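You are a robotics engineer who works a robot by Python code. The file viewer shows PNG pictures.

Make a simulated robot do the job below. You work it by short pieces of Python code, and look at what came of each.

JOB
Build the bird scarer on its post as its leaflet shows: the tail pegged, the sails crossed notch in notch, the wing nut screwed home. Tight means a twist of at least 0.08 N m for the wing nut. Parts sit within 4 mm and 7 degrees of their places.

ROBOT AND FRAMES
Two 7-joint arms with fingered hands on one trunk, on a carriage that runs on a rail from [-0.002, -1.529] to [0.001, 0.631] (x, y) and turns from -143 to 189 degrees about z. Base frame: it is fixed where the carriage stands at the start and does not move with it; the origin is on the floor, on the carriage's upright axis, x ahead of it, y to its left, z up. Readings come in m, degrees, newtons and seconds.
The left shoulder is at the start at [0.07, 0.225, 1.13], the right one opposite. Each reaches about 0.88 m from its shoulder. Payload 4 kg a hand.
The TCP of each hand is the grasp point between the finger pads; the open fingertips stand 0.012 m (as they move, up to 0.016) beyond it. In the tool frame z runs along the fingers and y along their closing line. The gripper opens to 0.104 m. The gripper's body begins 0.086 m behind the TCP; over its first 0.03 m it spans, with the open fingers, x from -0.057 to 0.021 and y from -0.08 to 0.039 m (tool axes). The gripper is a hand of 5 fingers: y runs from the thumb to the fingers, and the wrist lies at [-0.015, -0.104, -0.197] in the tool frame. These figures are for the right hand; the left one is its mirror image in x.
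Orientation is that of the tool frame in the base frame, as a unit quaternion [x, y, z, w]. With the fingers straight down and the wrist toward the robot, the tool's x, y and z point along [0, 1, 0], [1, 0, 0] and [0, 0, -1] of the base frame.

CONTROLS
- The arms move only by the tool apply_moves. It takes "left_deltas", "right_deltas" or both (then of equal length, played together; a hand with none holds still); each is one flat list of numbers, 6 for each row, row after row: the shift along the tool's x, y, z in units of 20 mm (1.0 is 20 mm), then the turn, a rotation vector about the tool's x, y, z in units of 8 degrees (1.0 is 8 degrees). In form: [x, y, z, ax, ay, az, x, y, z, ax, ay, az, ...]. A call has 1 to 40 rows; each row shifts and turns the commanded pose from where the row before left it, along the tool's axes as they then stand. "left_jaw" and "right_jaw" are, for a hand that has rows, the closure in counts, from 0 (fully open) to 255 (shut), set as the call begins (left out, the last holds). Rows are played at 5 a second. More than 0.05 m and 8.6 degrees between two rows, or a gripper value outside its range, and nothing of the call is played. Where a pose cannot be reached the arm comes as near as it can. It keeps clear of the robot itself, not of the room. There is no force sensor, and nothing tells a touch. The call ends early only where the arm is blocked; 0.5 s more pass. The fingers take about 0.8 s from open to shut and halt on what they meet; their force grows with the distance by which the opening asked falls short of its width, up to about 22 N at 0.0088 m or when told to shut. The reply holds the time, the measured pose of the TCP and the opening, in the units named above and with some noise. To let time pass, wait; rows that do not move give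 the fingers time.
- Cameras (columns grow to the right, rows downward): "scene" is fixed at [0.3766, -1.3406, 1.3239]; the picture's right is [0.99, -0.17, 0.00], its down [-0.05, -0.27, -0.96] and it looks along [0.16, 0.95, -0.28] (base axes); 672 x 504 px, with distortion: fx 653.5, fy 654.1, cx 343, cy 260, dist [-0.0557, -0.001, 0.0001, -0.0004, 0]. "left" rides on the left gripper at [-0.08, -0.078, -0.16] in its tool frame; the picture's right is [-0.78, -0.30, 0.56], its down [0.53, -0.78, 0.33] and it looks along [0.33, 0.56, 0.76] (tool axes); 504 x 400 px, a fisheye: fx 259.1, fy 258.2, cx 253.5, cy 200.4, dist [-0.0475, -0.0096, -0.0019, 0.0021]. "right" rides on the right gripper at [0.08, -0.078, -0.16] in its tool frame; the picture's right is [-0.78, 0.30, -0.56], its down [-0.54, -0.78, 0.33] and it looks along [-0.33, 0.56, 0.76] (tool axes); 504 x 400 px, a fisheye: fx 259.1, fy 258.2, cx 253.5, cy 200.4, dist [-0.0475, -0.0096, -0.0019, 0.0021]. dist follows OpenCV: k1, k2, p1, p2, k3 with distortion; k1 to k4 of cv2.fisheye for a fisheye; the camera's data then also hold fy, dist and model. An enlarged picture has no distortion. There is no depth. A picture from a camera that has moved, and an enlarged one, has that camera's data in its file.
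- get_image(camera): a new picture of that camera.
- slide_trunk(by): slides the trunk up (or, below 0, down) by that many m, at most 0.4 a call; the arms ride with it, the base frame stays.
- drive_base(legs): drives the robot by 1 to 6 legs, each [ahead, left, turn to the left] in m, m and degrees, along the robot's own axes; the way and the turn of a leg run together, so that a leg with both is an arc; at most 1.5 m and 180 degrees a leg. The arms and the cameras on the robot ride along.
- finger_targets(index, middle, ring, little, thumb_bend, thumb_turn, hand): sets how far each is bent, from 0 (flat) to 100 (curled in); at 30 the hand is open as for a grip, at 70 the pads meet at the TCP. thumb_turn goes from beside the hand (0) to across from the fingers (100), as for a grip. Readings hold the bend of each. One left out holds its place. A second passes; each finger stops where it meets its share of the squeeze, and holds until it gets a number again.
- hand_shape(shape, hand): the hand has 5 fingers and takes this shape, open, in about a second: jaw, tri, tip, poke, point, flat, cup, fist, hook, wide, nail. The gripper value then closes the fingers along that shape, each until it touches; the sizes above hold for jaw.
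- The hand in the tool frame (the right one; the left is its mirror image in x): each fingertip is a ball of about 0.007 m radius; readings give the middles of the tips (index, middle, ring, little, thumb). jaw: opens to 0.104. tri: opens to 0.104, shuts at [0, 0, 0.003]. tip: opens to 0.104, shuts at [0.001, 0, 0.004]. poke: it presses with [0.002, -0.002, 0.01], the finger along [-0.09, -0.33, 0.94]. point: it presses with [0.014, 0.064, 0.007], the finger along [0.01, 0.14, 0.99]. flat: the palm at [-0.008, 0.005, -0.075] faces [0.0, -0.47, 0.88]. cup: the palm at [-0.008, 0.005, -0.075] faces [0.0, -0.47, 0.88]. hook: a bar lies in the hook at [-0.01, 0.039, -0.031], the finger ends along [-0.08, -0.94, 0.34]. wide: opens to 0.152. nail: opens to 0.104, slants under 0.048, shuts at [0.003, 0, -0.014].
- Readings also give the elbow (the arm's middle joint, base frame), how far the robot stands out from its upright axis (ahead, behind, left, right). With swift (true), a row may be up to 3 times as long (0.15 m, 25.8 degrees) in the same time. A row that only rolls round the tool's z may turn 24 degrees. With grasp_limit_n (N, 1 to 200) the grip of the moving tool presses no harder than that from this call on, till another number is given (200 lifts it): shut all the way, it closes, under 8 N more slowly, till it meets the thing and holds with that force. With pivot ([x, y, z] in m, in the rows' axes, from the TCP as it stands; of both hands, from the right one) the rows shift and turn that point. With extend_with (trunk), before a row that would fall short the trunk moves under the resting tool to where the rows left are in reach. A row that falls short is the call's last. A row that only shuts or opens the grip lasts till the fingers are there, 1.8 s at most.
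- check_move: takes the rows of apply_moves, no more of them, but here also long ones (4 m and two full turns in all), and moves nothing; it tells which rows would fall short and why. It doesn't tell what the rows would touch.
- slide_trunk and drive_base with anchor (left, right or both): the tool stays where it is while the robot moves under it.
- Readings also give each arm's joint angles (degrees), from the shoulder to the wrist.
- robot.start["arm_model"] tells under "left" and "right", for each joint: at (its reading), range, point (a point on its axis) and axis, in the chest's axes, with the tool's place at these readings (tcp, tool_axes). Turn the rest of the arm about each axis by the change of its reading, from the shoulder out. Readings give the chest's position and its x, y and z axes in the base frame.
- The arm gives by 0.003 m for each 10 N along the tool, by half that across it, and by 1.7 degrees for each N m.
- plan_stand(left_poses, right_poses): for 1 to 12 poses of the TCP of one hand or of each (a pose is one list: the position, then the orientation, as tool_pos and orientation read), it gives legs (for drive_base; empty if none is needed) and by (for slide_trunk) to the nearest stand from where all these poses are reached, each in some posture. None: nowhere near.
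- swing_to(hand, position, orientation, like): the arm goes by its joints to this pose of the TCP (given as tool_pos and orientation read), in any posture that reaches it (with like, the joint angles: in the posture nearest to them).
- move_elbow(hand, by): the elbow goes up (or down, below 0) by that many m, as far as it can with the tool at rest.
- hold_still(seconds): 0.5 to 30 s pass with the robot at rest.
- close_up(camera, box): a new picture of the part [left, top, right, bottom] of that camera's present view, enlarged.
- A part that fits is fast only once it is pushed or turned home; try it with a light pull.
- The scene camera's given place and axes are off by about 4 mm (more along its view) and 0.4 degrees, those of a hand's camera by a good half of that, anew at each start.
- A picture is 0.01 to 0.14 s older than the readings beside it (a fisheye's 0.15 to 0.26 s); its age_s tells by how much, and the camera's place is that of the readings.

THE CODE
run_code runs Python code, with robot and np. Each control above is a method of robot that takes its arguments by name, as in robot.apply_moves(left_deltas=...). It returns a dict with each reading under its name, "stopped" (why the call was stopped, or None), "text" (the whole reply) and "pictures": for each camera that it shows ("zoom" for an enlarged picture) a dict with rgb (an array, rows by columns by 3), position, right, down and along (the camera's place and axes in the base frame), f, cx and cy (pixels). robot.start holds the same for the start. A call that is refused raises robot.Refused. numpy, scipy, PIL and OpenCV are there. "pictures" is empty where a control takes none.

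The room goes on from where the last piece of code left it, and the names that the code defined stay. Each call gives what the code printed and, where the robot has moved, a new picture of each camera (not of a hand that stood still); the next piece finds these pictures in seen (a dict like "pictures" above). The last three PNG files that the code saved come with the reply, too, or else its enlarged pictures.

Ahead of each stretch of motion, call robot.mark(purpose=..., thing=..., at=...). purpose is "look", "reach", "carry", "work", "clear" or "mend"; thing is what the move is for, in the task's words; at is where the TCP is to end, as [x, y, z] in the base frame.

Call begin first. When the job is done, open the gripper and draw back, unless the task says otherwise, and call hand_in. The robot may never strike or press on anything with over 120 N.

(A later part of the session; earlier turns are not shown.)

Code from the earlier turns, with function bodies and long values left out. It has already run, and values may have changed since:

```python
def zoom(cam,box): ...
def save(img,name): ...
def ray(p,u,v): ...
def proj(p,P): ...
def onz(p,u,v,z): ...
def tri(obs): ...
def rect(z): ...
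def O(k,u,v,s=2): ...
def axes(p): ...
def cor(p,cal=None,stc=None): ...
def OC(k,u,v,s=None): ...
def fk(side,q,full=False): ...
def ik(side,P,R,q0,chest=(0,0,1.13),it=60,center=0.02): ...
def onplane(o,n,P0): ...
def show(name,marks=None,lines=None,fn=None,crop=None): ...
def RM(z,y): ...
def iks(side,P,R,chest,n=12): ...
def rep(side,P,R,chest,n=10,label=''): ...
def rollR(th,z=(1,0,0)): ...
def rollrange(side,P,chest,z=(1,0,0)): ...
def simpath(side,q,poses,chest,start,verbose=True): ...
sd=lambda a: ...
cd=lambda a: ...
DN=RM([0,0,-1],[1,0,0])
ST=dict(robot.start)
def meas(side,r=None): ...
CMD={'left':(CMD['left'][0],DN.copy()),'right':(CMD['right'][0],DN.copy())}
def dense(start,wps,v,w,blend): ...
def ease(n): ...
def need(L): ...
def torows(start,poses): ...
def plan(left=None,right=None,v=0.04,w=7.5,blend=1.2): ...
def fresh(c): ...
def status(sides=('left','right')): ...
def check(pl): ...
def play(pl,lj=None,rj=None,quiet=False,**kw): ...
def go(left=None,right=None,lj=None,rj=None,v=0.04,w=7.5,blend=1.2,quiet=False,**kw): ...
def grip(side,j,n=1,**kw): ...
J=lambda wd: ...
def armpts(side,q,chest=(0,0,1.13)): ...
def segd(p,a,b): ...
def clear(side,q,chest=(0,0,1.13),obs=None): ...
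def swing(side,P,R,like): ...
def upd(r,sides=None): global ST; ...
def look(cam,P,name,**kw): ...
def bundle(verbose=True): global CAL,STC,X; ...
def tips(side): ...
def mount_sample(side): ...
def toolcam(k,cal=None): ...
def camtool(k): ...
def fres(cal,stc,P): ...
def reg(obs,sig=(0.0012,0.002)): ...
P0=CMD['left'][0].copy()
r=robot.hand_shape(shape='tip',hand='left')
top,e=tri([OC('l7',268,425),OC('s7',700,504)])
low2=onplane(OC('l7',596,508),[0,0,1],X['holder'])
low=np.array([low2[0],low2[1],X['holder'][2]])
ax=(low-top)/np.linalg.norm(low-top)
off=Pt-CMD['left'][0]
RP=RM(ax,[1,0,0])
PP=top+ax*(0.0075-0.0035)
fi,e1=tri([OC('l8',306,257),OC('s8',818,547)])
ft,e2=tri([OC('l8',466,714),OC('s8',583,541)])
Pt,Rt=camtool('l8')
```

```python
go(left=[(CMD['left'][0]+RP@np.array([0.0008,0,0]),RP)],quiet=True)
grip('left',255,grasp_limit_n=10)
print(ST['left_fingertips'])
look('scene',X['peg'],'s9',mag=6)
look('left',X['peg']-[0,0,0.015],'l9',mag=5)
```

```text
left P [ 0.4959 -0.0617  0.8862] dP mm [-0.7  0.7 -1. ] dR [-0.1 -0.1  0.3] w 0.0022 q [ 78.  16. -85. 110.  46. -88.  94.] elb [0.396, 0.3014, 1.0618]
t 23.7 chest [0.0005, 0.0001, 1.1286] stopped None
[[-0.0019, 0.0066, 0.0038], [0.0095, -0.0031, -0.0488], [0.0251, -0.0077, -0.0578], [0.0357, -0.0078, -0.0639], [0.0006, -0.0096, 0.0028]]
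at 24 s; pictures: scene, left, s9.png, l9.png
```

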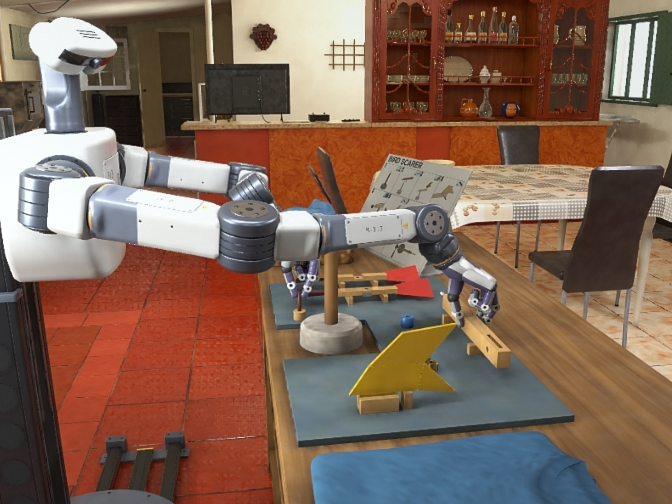

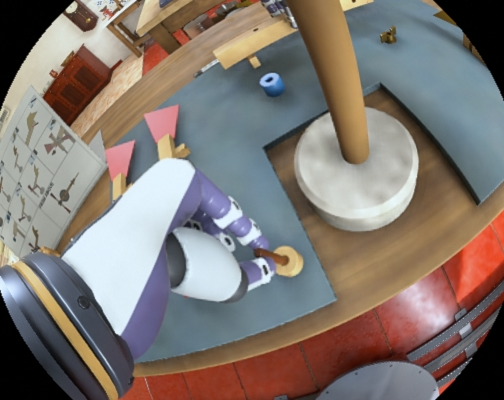

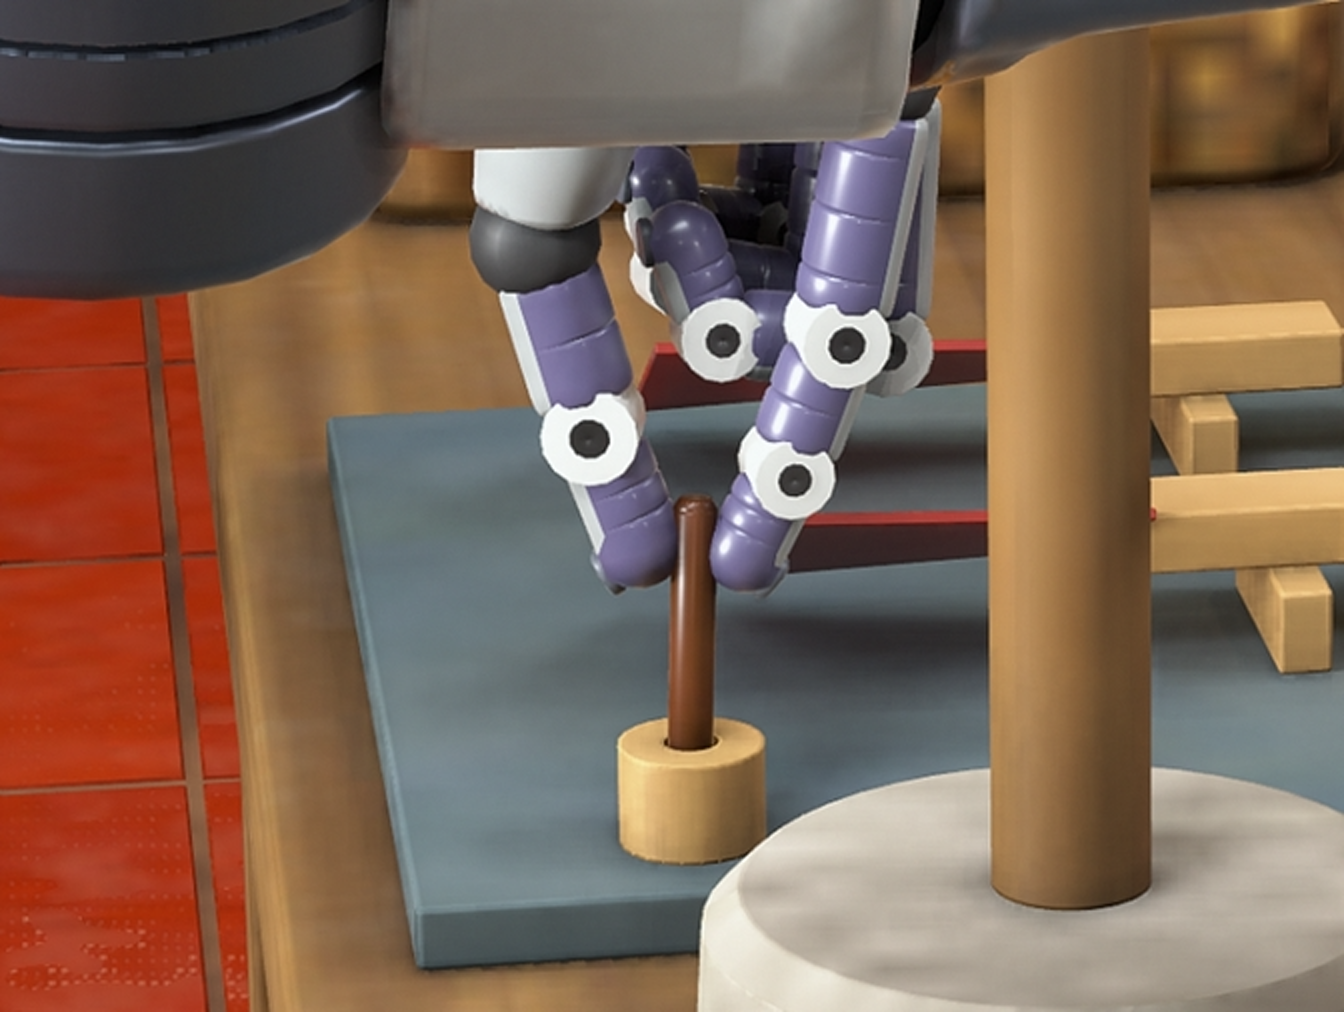

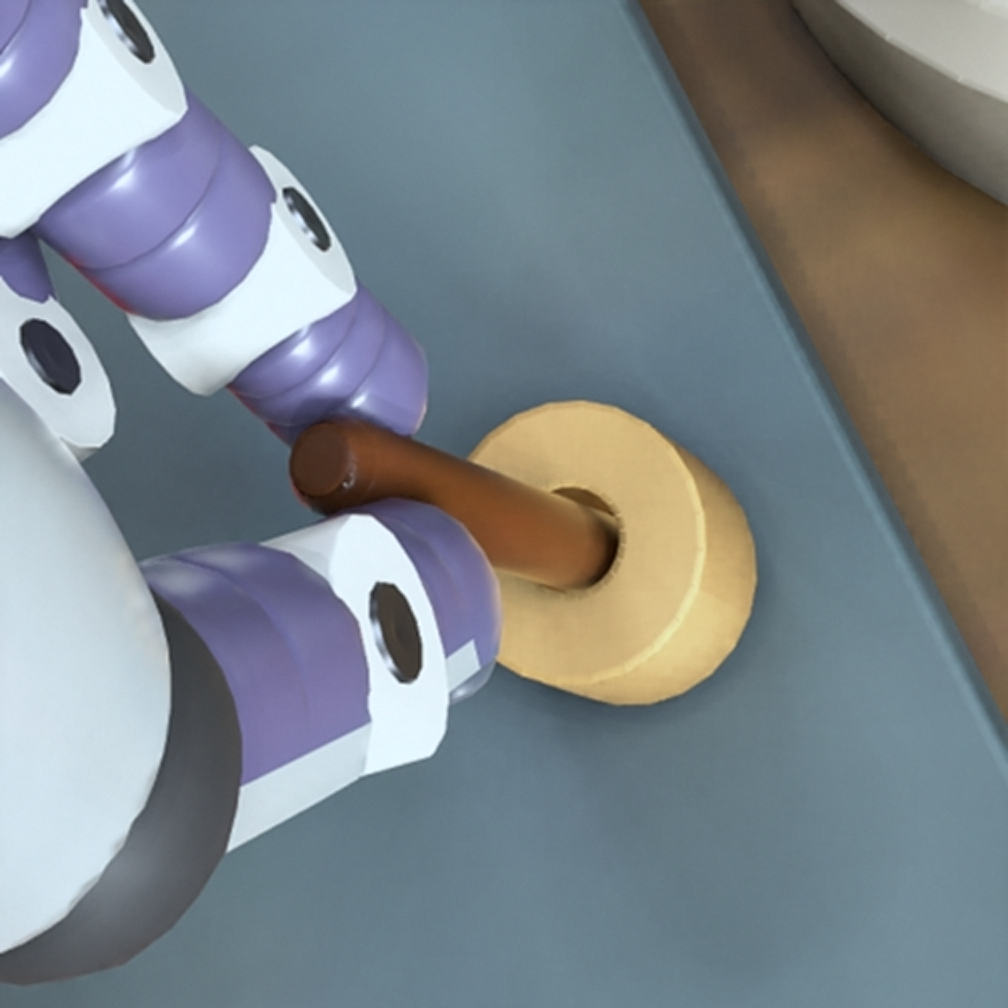

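```python
robot.mark(purpose='carry',thing='beam',at=[0.6,-0.171,1.085])
go(left=[(CMD['left'][0]-RP[:,2]*0.04,RP)],right=[(CMD['right'][0]+[0,0,0.04],DN)],v=0.012)
print(ST['left_fingertips'],ST['right_fingertips'])
look('scene',X['peg']+[0,0,0.01],'s10',mag=6)
look('scene',[0.8,-0.26,0.91],'s10b',mag=5)
look('left',CMD['left'][0]+RP[:,2]*0.02,'l10',mag=5)
```

```text
left P [ 0.4987 -0.0566  0.9271] dP mm [-0.4  0.1  0.4] dR [-0.1 -0.1  0.3] w 0.0 q [ 82.  17. -82. 110.  50. -91.  92.] elb [0.3985, 0.3034, 1.0861]
right P [ 0.8039 -0.2338  0.91  ] dP mm [-0.2  0.2  0. ] dR [ 0.   0.  -0.1] w 0.0166 q [ 83.  22. -76.  42.  64. -58.  23.] elb [0.3881, -0.3374, 1.0978]
t 25.2 chest [0.0007, -0.0002, 1.1292] stopped None
[[-0.0097, 0.001, 0.0043], [0.0093, -0.0035, -0.0504], [0.0252, -0.0073, -0.0595], [0.036, -0.0082, -0.0653], [0.0002, -0.0054, 0.0013]] [[0.0085, 0.015, 0.0046], [-0.0102, 0.0155, 0.0038], [-0.0251, -0.0058, -0.0664], [-0.0369, -0.0063, -0.0709], [-0.0002, -0.0182, 0.0027]]
at 25 s; pictures: scene, right, left, s10.png, s10b.png, l10.png
```

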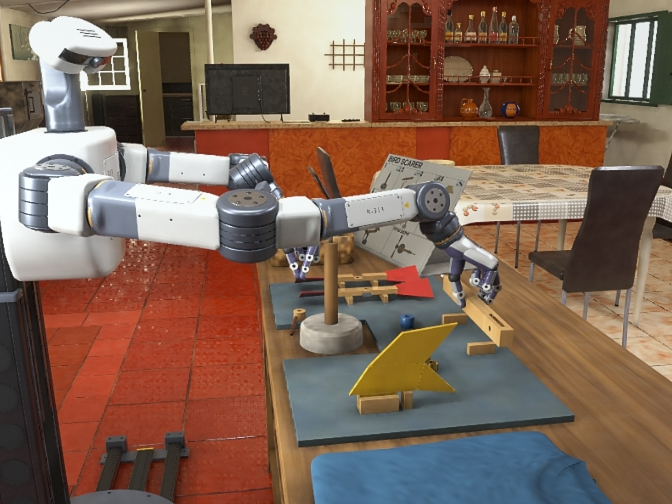

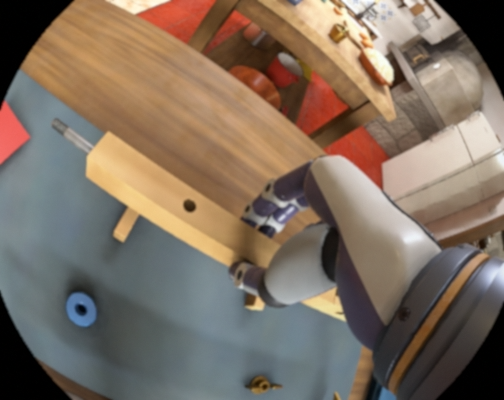

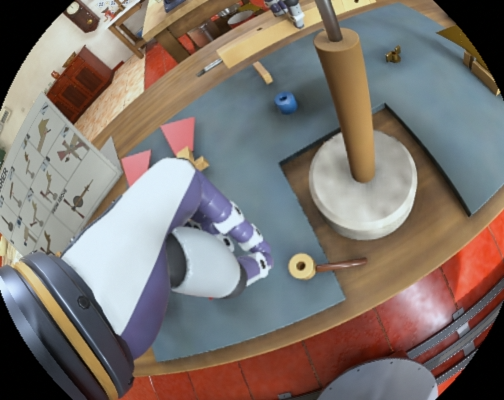

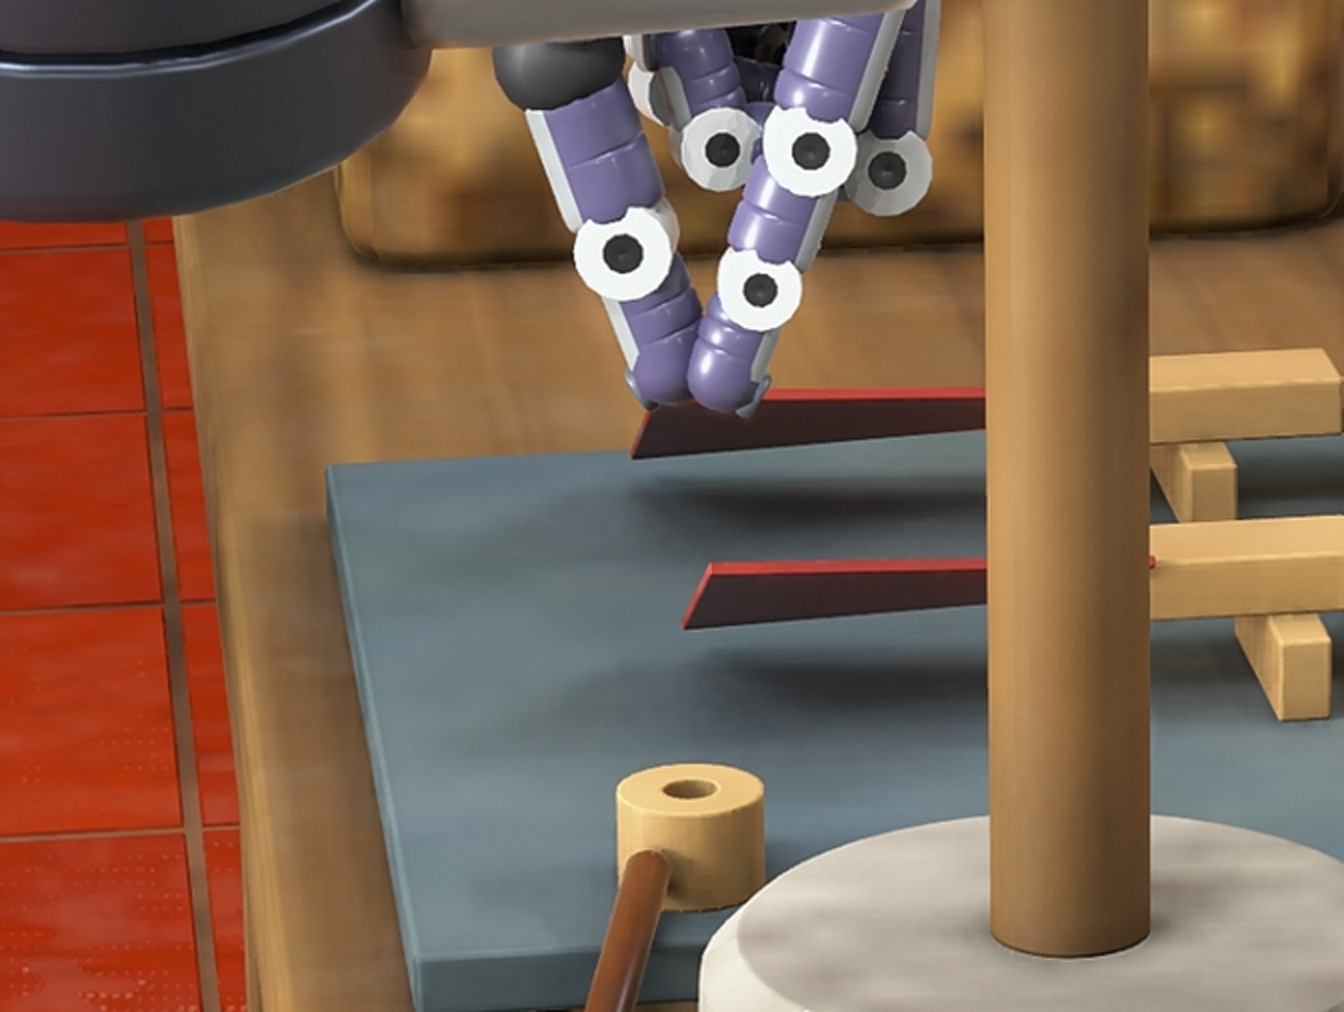

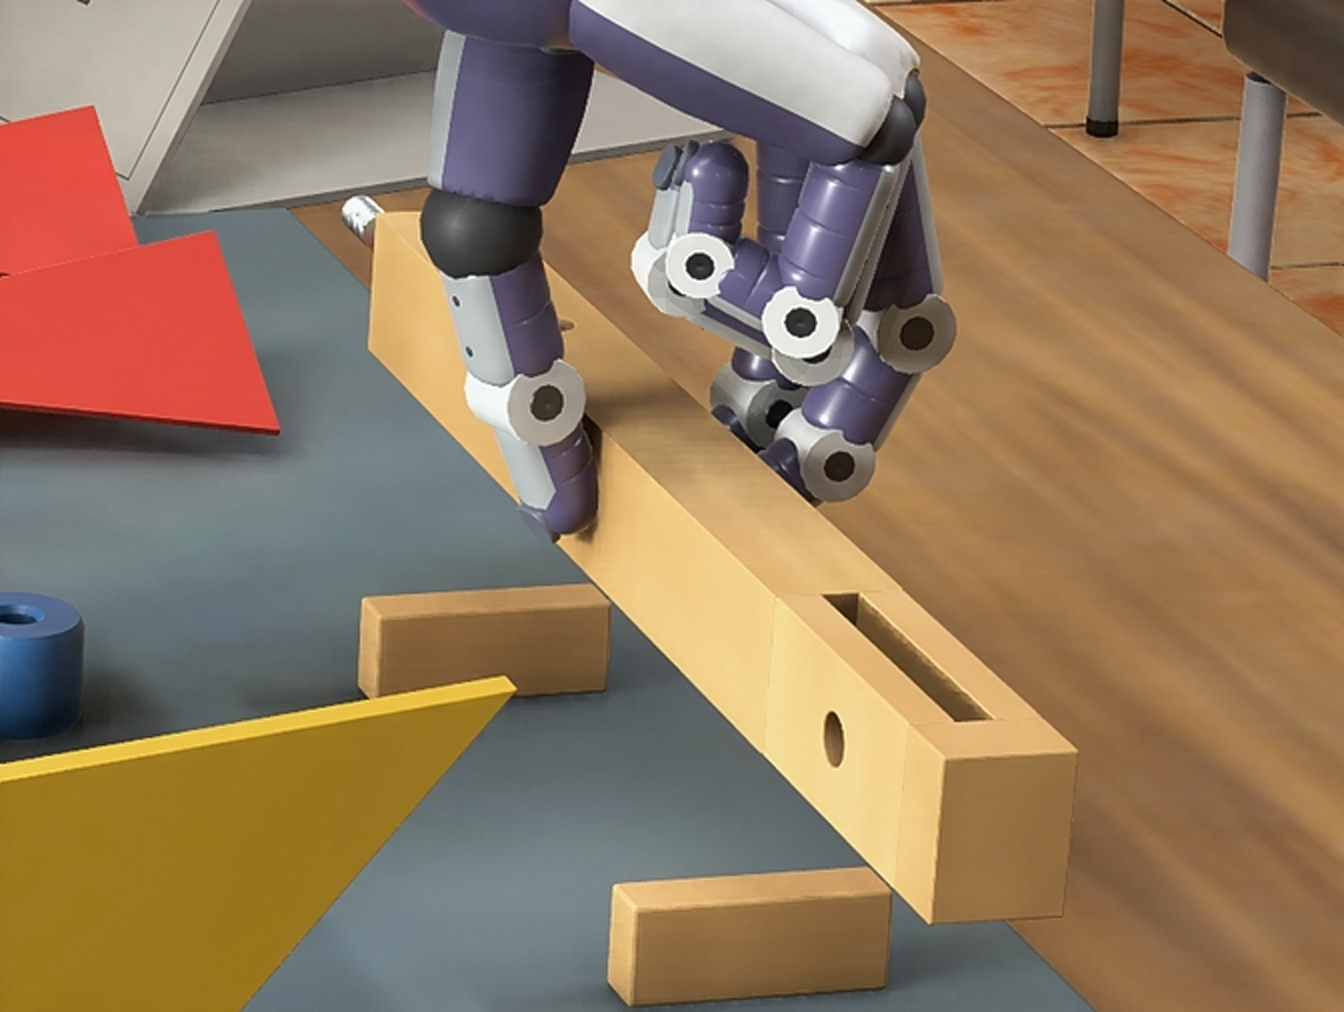

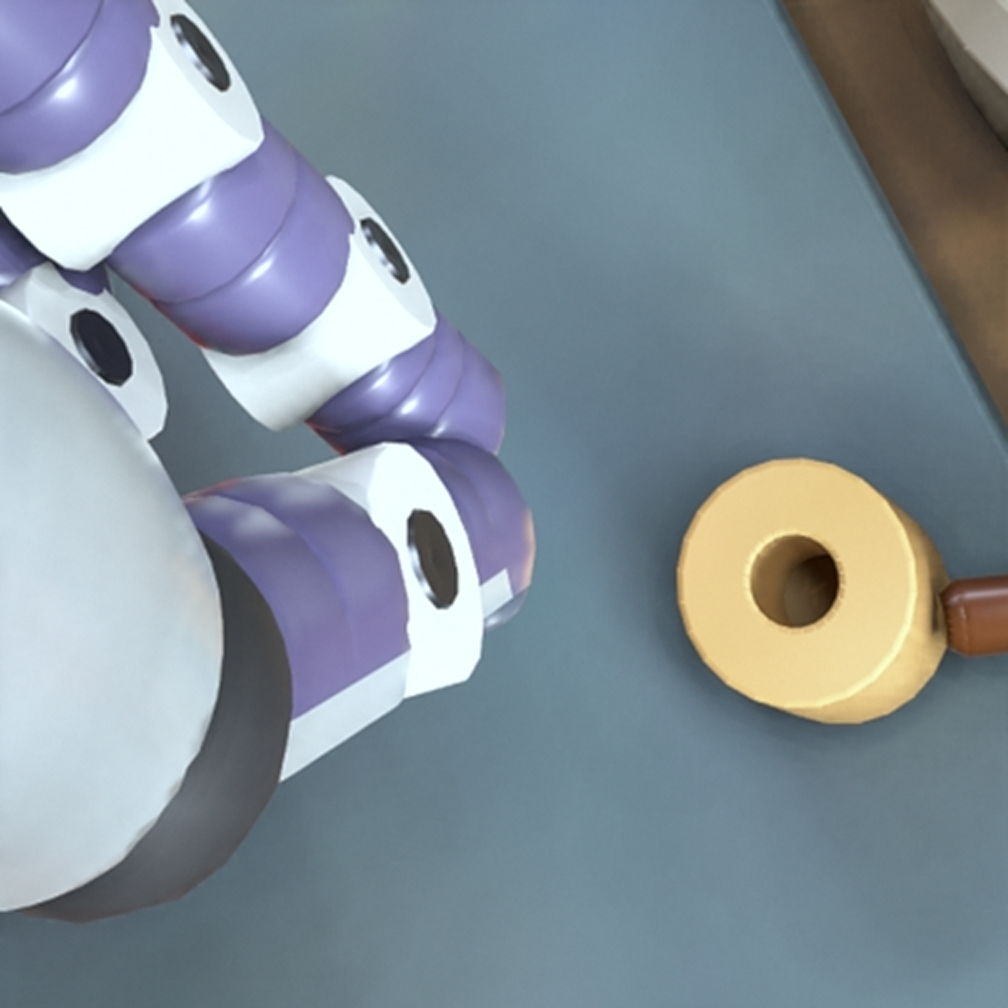

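```python
look('scene',[0.485,-0.11,0.84],'s11',mag=8)
look('left',[0.485,-0.11,0.83],'l11',mag=4.5,marks=[X['holder']])
```

```text
at 25 s; pictures: s11.png, l11.png
```

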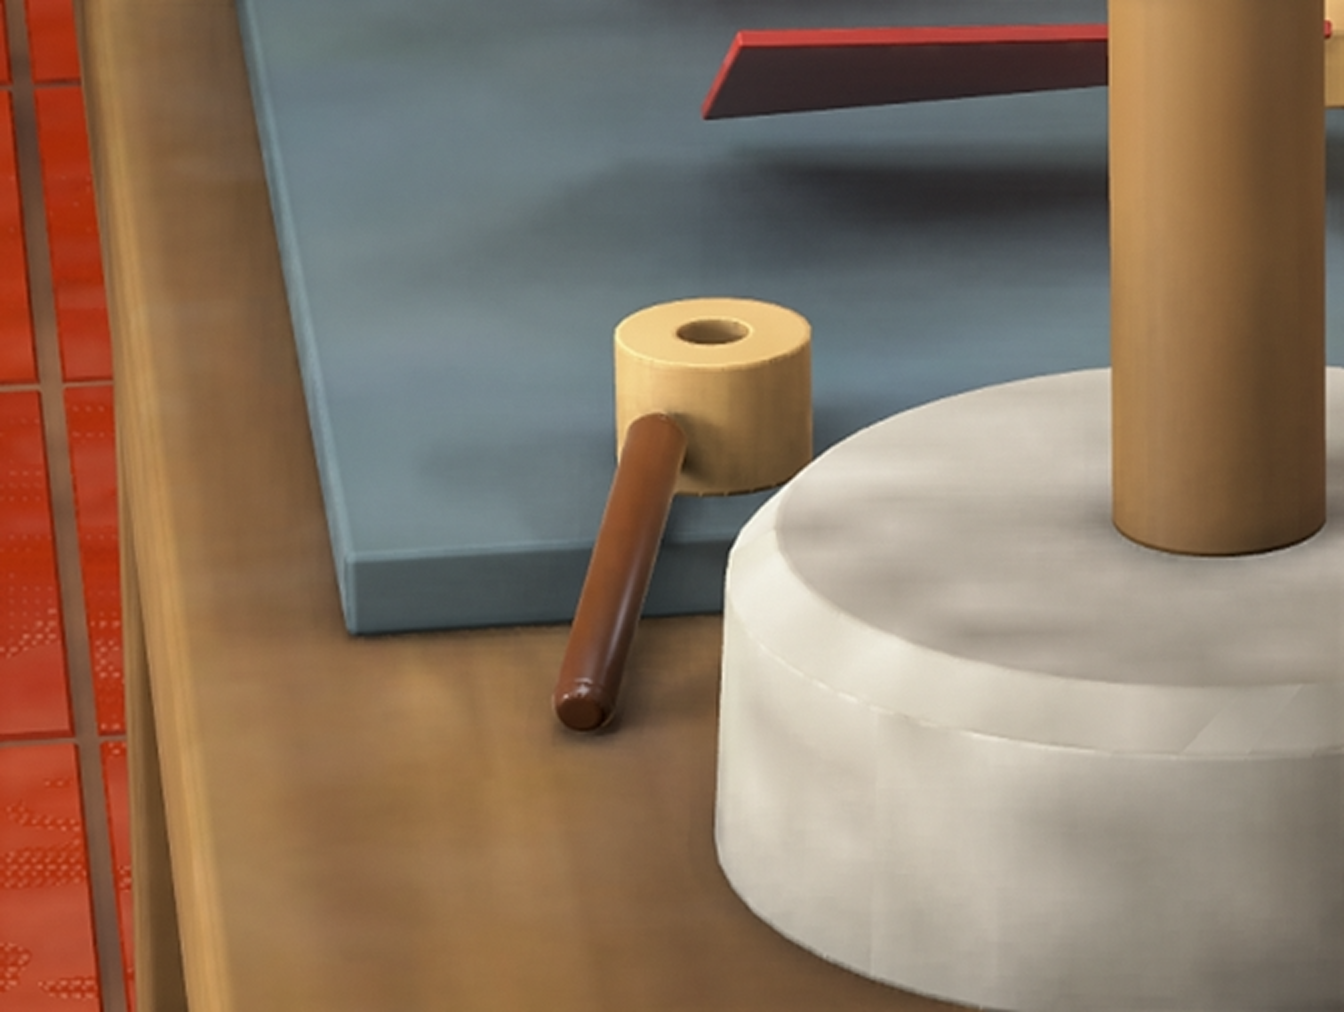

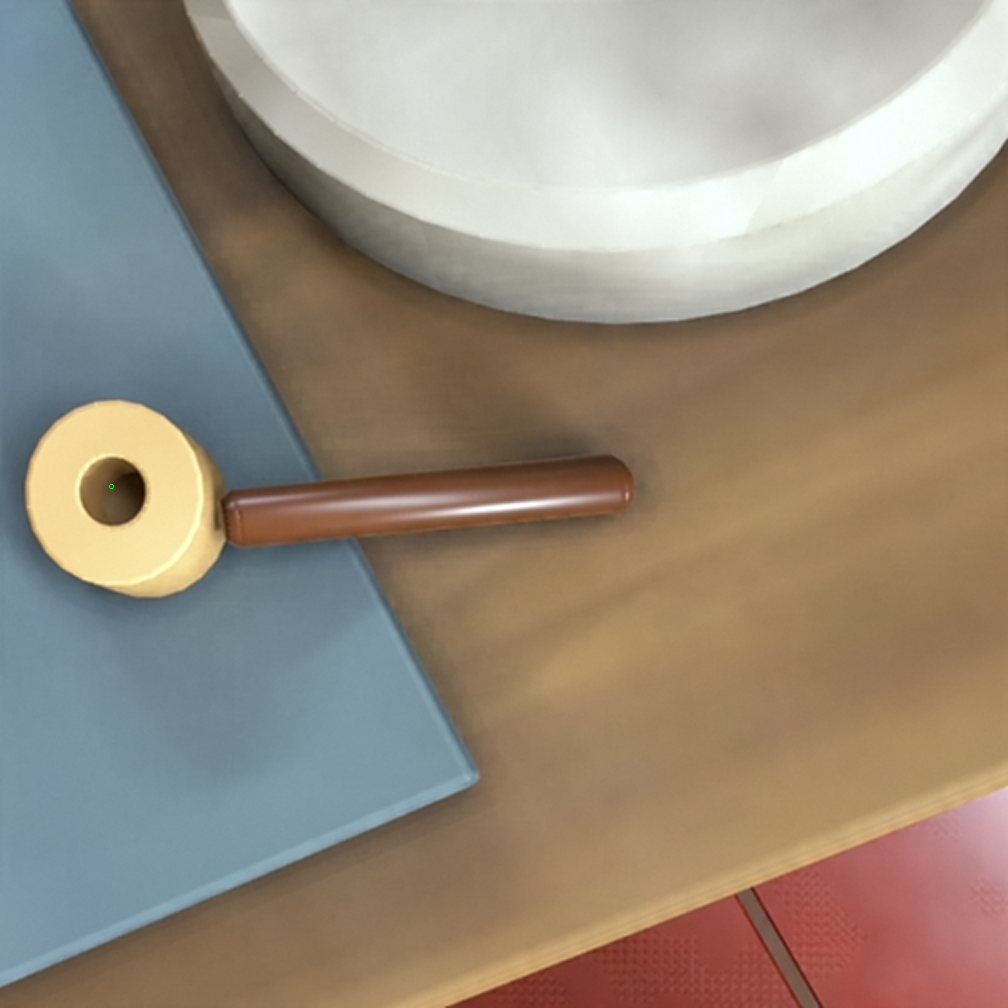

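```python
reg([('l11',113,491,X['holder'])])
E1,e1=tri([OC('l11',225,520),OC('s11',657,436)]); E2,e2=tri([OC('l11',630,484),OC('s11',582,710)])
print(E1,e1,E2,e2,np.linalg.norm(E1-E2))
u=(E2-E1)/np.linalg.norm(E2-E1); print(u,np.degrees(np.arcsin(u[2])),np.degrees(np.arctan2(u[1],u[0])))
print('mat corner',tri([OC('l11',477,775),OC('s11',346,555)]), onplane(OC('s11',348,633),[0,1,0],[0,-0.0935,0]),X['matc'])
print('table edge',onplane(OC('l11',750,885),[0,0,1],[0,0,0.8205]))
for s_ in (0.008,0.012,0.016,0.02,0.027): 
    p=E1+u*s_; print(s_,p,'to base',np.linalg.norm(p[:2]-X['post_top'][:2])-0.0625,'to holder',np.linalg.norm(p[:2]-X['holder'][:2])-0.013)
```

```text
reg left13 [-0.2 -0.5  0.2] [ 0.02 -0.01 -0.  ] res [-0.  -0.1]
[ 0.4844 -0.0804  0.84  ] [0. 0.] [ 0.4695 -0.1314  0.8235] [0.0005 0.0005] 0.05563506088789692
[-0.2678 -0.9167 -0.2966] -17.252039633338132 -106.2860855073557
mat corner (array([ 0.4431, -0.0946,  0.8317]), array([0., 0.])) [ 0.4431 -0.0935  0.8205] [ 0.6286 -0.0935  0.8307]
table edge [ 0.4201 -0.118   0.8205]
0.008 [ 0.4823 -0.0877  0.8376] to base 0.0415712818566987 to holder 0.008350184967738332
0.012 [ 0.4812 -0.0914  0.8364] to base 0.03934002606254569 to holder 0.01208495625411766
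0.016 [ 0.4801 -0.0951  0.8353] to base 0.037205243008121655 to holder 0.015842070594019438
0.02 [ 0.479  -0.0987  0.8341] to base 0.03517325853048134 to holder 0.01961380713432353
0.027 [ 0.4772 -0.1052  0.832 ] to base 0.03188442746411231 to holder 0.026236840288111712
at 25 s; pictures: none, as the robot has not moved
```

```python
uh=np.array([u[0],u[1],0]); uh/=np.linalg.norm(uh)
RN=RM(uh*sd(6)+np.array([0,0,-cd(6)]),[-uh[1],uh[0],0]); print(RN)
PG=E1+u*0.011; print(PG)
robot.mark(purpose='mend',thing='peg',at=list(PG+[0,0,-0.012]))
r=robot.hand_shape(shape='nail',hand='left'); upd(r)
pl=plan(left=[(PG-RN[:,2]*0.018,RN)],v=0.02); check(pl)
play(pl,lj=J(0.018))
print(ST['left_fingertips'])
look('scene',PG+[0,0,0.02],'s12',mag=7)
look('left',PG+[0,0,0.01],'l12',mag=4.5,marks=[X['holder'],E1,E2,PG])
```

```text
[[ 0.2789  0.9599 -0.0293]
 [ 0.9546 -0.2804 -0.1003]
 [-0.1045  0.     -0.9945]]
[ 0.4815 -0.0905  0.8367]
every row is in reach
left fingertips at the last pose, as now bent (base frame): [[0.53, -0.103, 0.85], [0.481, -0.074, 0.901], [0.483, -0.057, 0.908], [0.485, -0.046, 0.913], [0.426, -0.073, 0.853]]
left P [ 0.4822 -0.0894  0.8564] dP mm [ 0.2 -0.7  1.8] dR [0.1 0.2 0.2] w 0.0244 q [ 76.  15. -90. 109.  41. -78.  83.] elb [0.3914, 0.2944, 1.0531]
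t 28.0 chest [-0.0006, -0.0005, 1.1322] stopped None
[[-0.0027, 0.0183, -0.0138], [0.0091, -0.0034, -0.0468], [0.0254, -0.0066, -0.0541], [0.036, -0.0079, -0.0606], [-0.0017, -0.0191, -0.0149]]
at 28 s; pictures: scene, left, s12.png, l12.png
```

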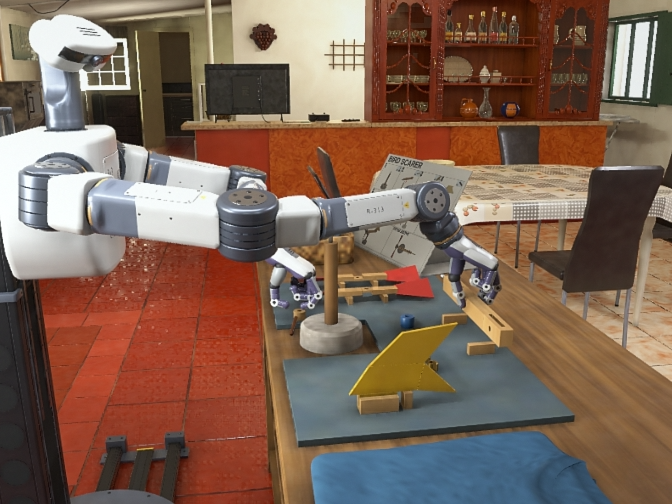

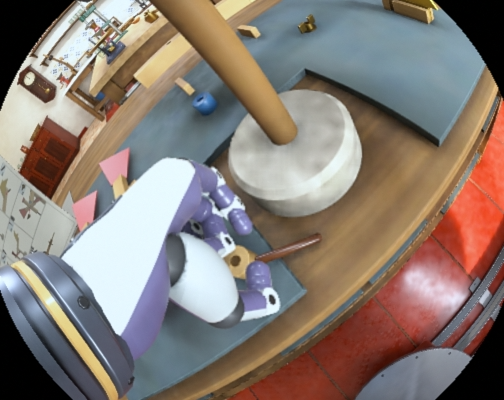

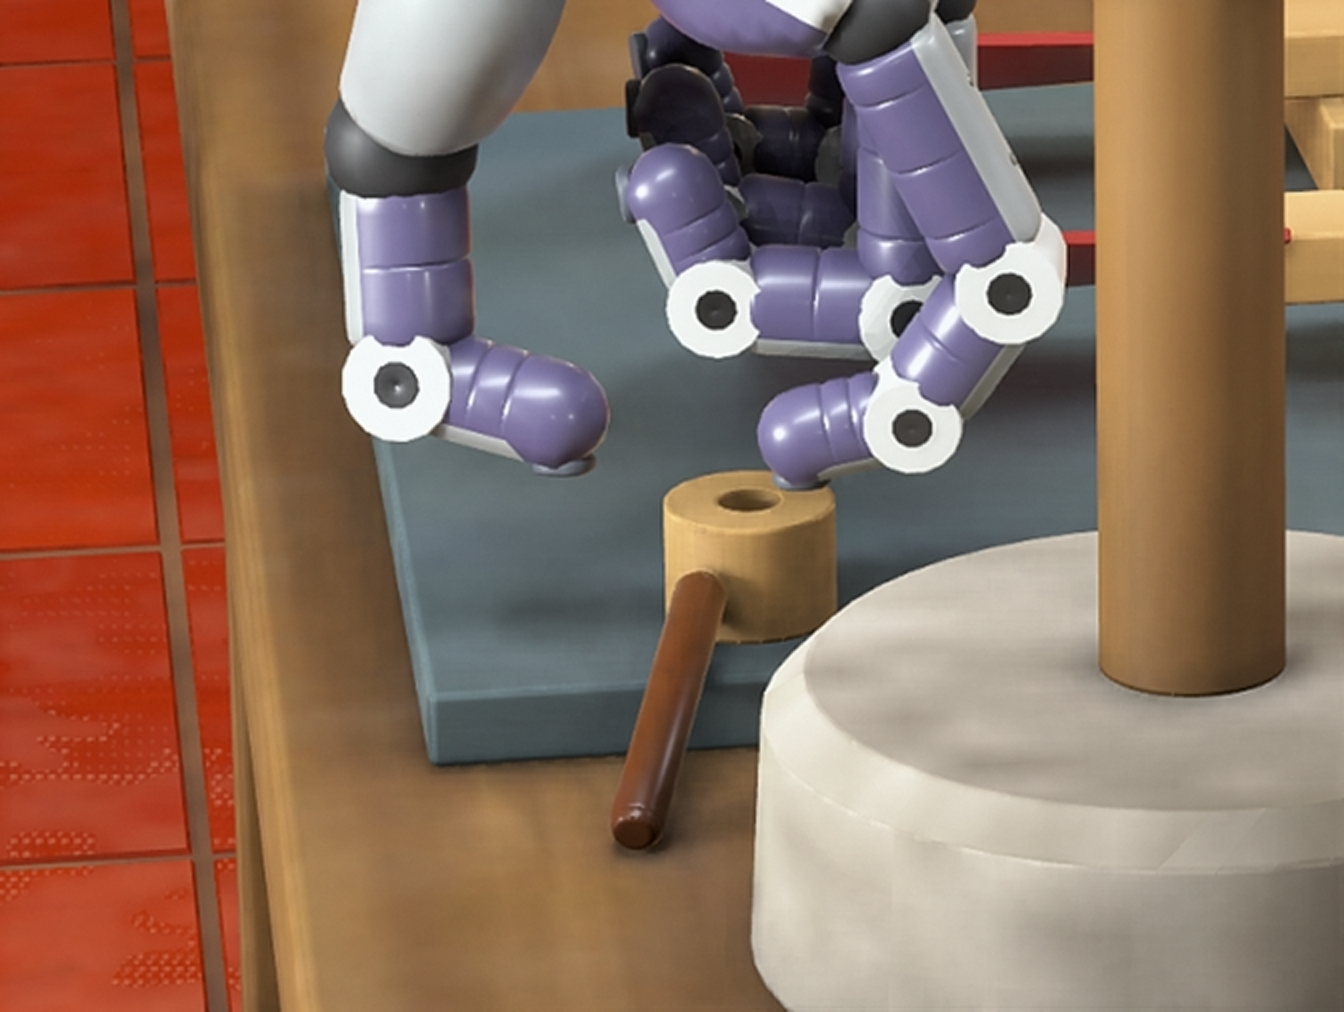

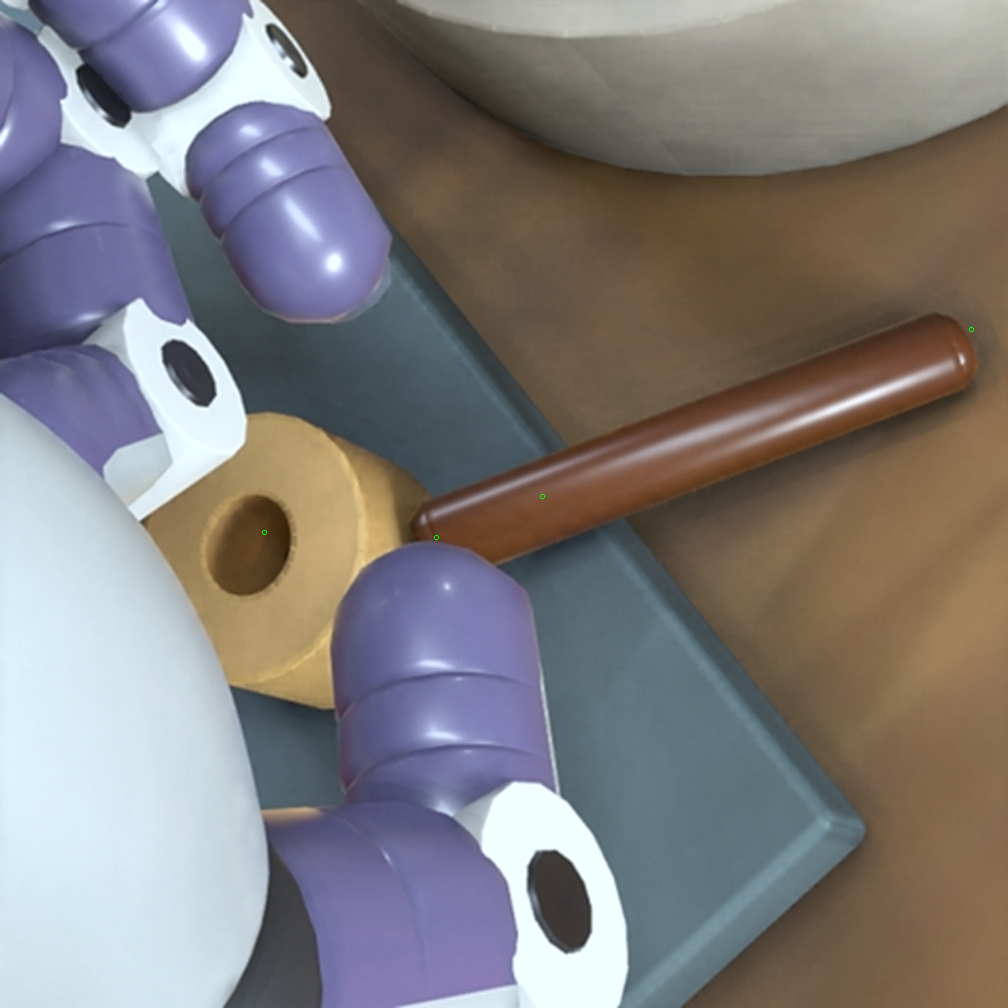

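```python
RN=RM(uh*sd(13)+np.array([0,0,-cd(13)]),[-uh[1],uh[0],0])
PG=E1+u*0.0095
go(left=[(CMD['left'][0]+[0,0.005,0.024],RN)],v=0.02,quiet=True)
r=robot.hand_shape(shape='tip',hand='left'); upd(r)
BALL=np.array([PG[0],PG[1],0.8395])
go(left=[(BALL-RN[:,2]*0.025,RN),(BALL-RN[:,2]*0.013,RN)],lj=J(0.016),v=0.005)
print(ST['left_fingertips'])
look('scene',PG+[0,0,0.015],'s13',mag=8)
look('left',PG+[0,0,0.005],'l13',mag=4.5,marks=[X['holder'],E1,E2,PG])
```

```text
left P [ 0.481 -0.086  0.852] dP mm [-1.7  0.3 -0.2] dR [0.1 0.  0.1] w 0.0156 q [ 73.  20. -89. 111.  40. -72.  84.] elb [0.3805, 0.321, 1.038]
t 31.9 chest [0.0006, -0.0001, 1.1308] stopped None
[[-0.0014, 0.0127, 0.004], [0.0091, -0.0034, -0.0468], [0.0254, -0.0066, -0.0541], [0.0361, -0.0076, -0.062], [-0.0005, -0.0138, 0.0028]]
at 32 s; pictures: scene, left, s13.png, l13.png
```

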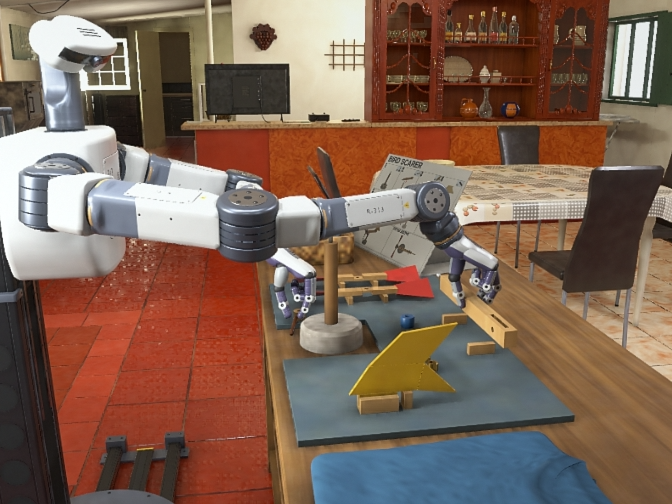

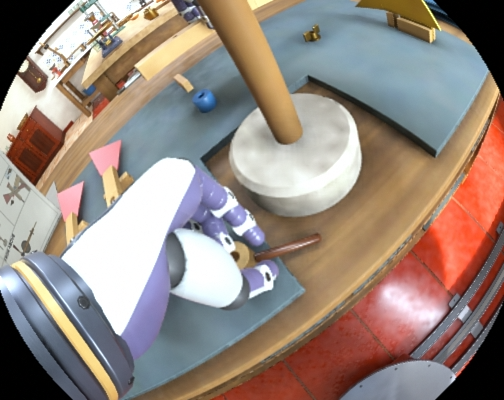

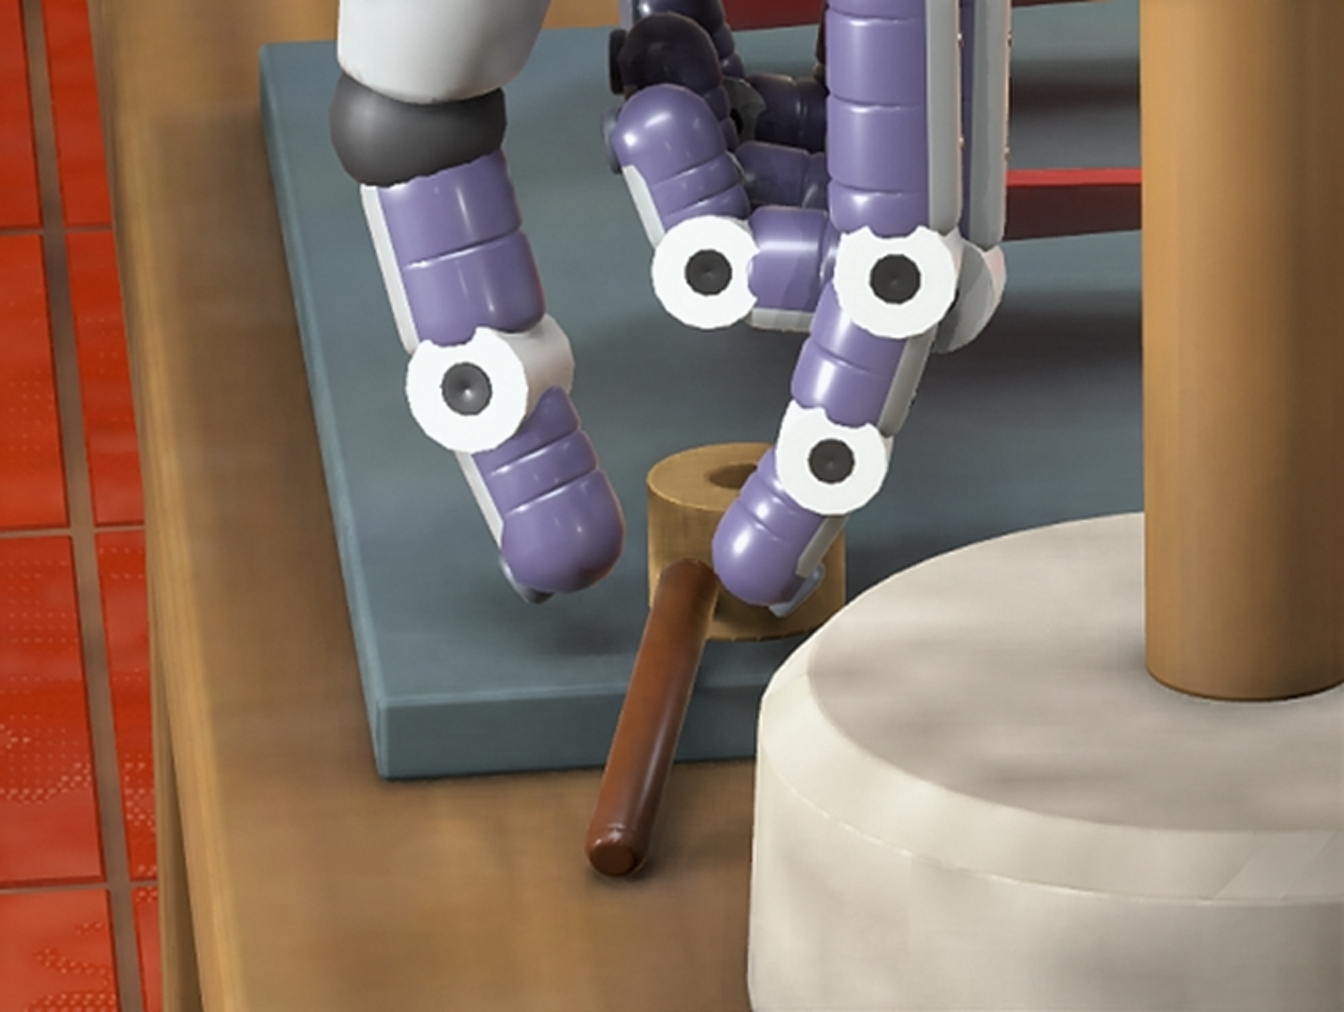

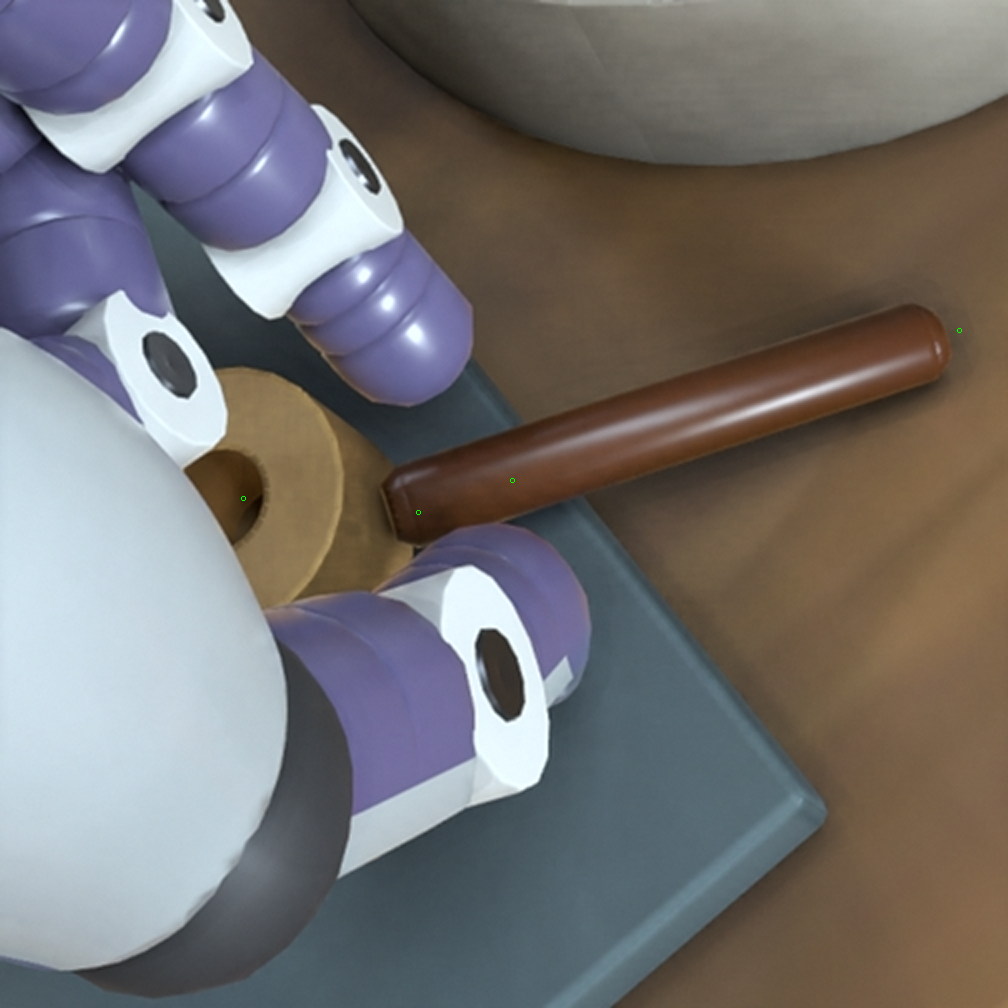

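```python
MC=np.array([0.4431,-0.0946,0.8312])
reg([('l13',393,511,E1),('l13',938,338,E2),('l13',826,812,MC)])
fi,e1=tri([OC('l13',406,339),OC('s13',768,552)]); ft,e2=tri([OC('l13',503,611),OC('s13',563,534)])
print(fi,ft,e1,e2); mid=(fi+ft)/2; print('mid',mid,'goal',BALL,'delta',BALL-mid, RN.T@(BALL-mid))
Pt,Rt=camtool('l13'); print(Pt,CMD['left'][0],Rt.T@(fi-Pt),Rt.T@(ft-Pt))
```

```text
reg left15 [1.7 0.2 4. ] [ 0.03  0.18 -0.09] res [ 1.   9.9  8.4 -1.8 -8.2 -7.4]
[ 0.4938 -0.0923  0.8478] [ 0.4677 -0.0848  0.8488] [0.0002 0.0002] [0.0003 0.0003]
mid [ 0.4808 -0.0885  0.8483] goal [ 0.4819 -0.0891  0.8395] delta [ 0.0011 -0.0006 -0.0088] [0.0018 0.0012 0.0086]
[ 0.4837 -0.0865  0.8474] [ 0.4827 -0.0863  0.8522] [-0.0027  0.0113  0.0002] [-0.003  -0.0158 -0.0007]
at 32 s; pictures: none, as the robot has not moved
```

```python
go(left=[(CMD['left'][0]+[0.0009,-0.0008,-0.0095],RN)],v=0.004)
look('scene',PG+[0,0,0.015],'s14',mag=8)
grip('left',255,grasp_limit_n=6)
print(ST['left_fingertips'])
look('scene',PG+[0,0,0.015],'s15',mag=8)
look('left',PG+[0,0,0.005],'l15',mag=4.5)
```

```text
left P [ 0.4824 -0.0874  0.8449] dP mm [-1.2 -0.3  2.2] dR [ 0.1 -0.2  0. ] w 0.0176 q [ 73.  19. -89. 110.  39. -71.  84.] elb [0.3818, 0.3185, 1.0334]
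t 33.0 chest [0.0005, -0.0001, 1.1308] stopped None
left P [ 0.4841 -0.0878  0.8454] dP mm [ 0.5 -0.7  2.7] dR [-0.1 -0.1  0. ] w 0.0054 q [ 73.  19. -89. 110.  39. -71.  84.] elb [0.3826, 0.319, 1.0331]
t 34.1 chest [0.0004, -0.0, 1.1308] stopped None
[[-0.0019, 0.0048, 0.0028], [0.0086, -0.004, -0.0482], [0.025, -0.0074, -0.0578], [0.0364, -0.0085, -0.0641], [-0.0009, -0.0097, 0.0019]]
at 34 s; pictures: scene, left, s14.png, s15.png, l15.png
```

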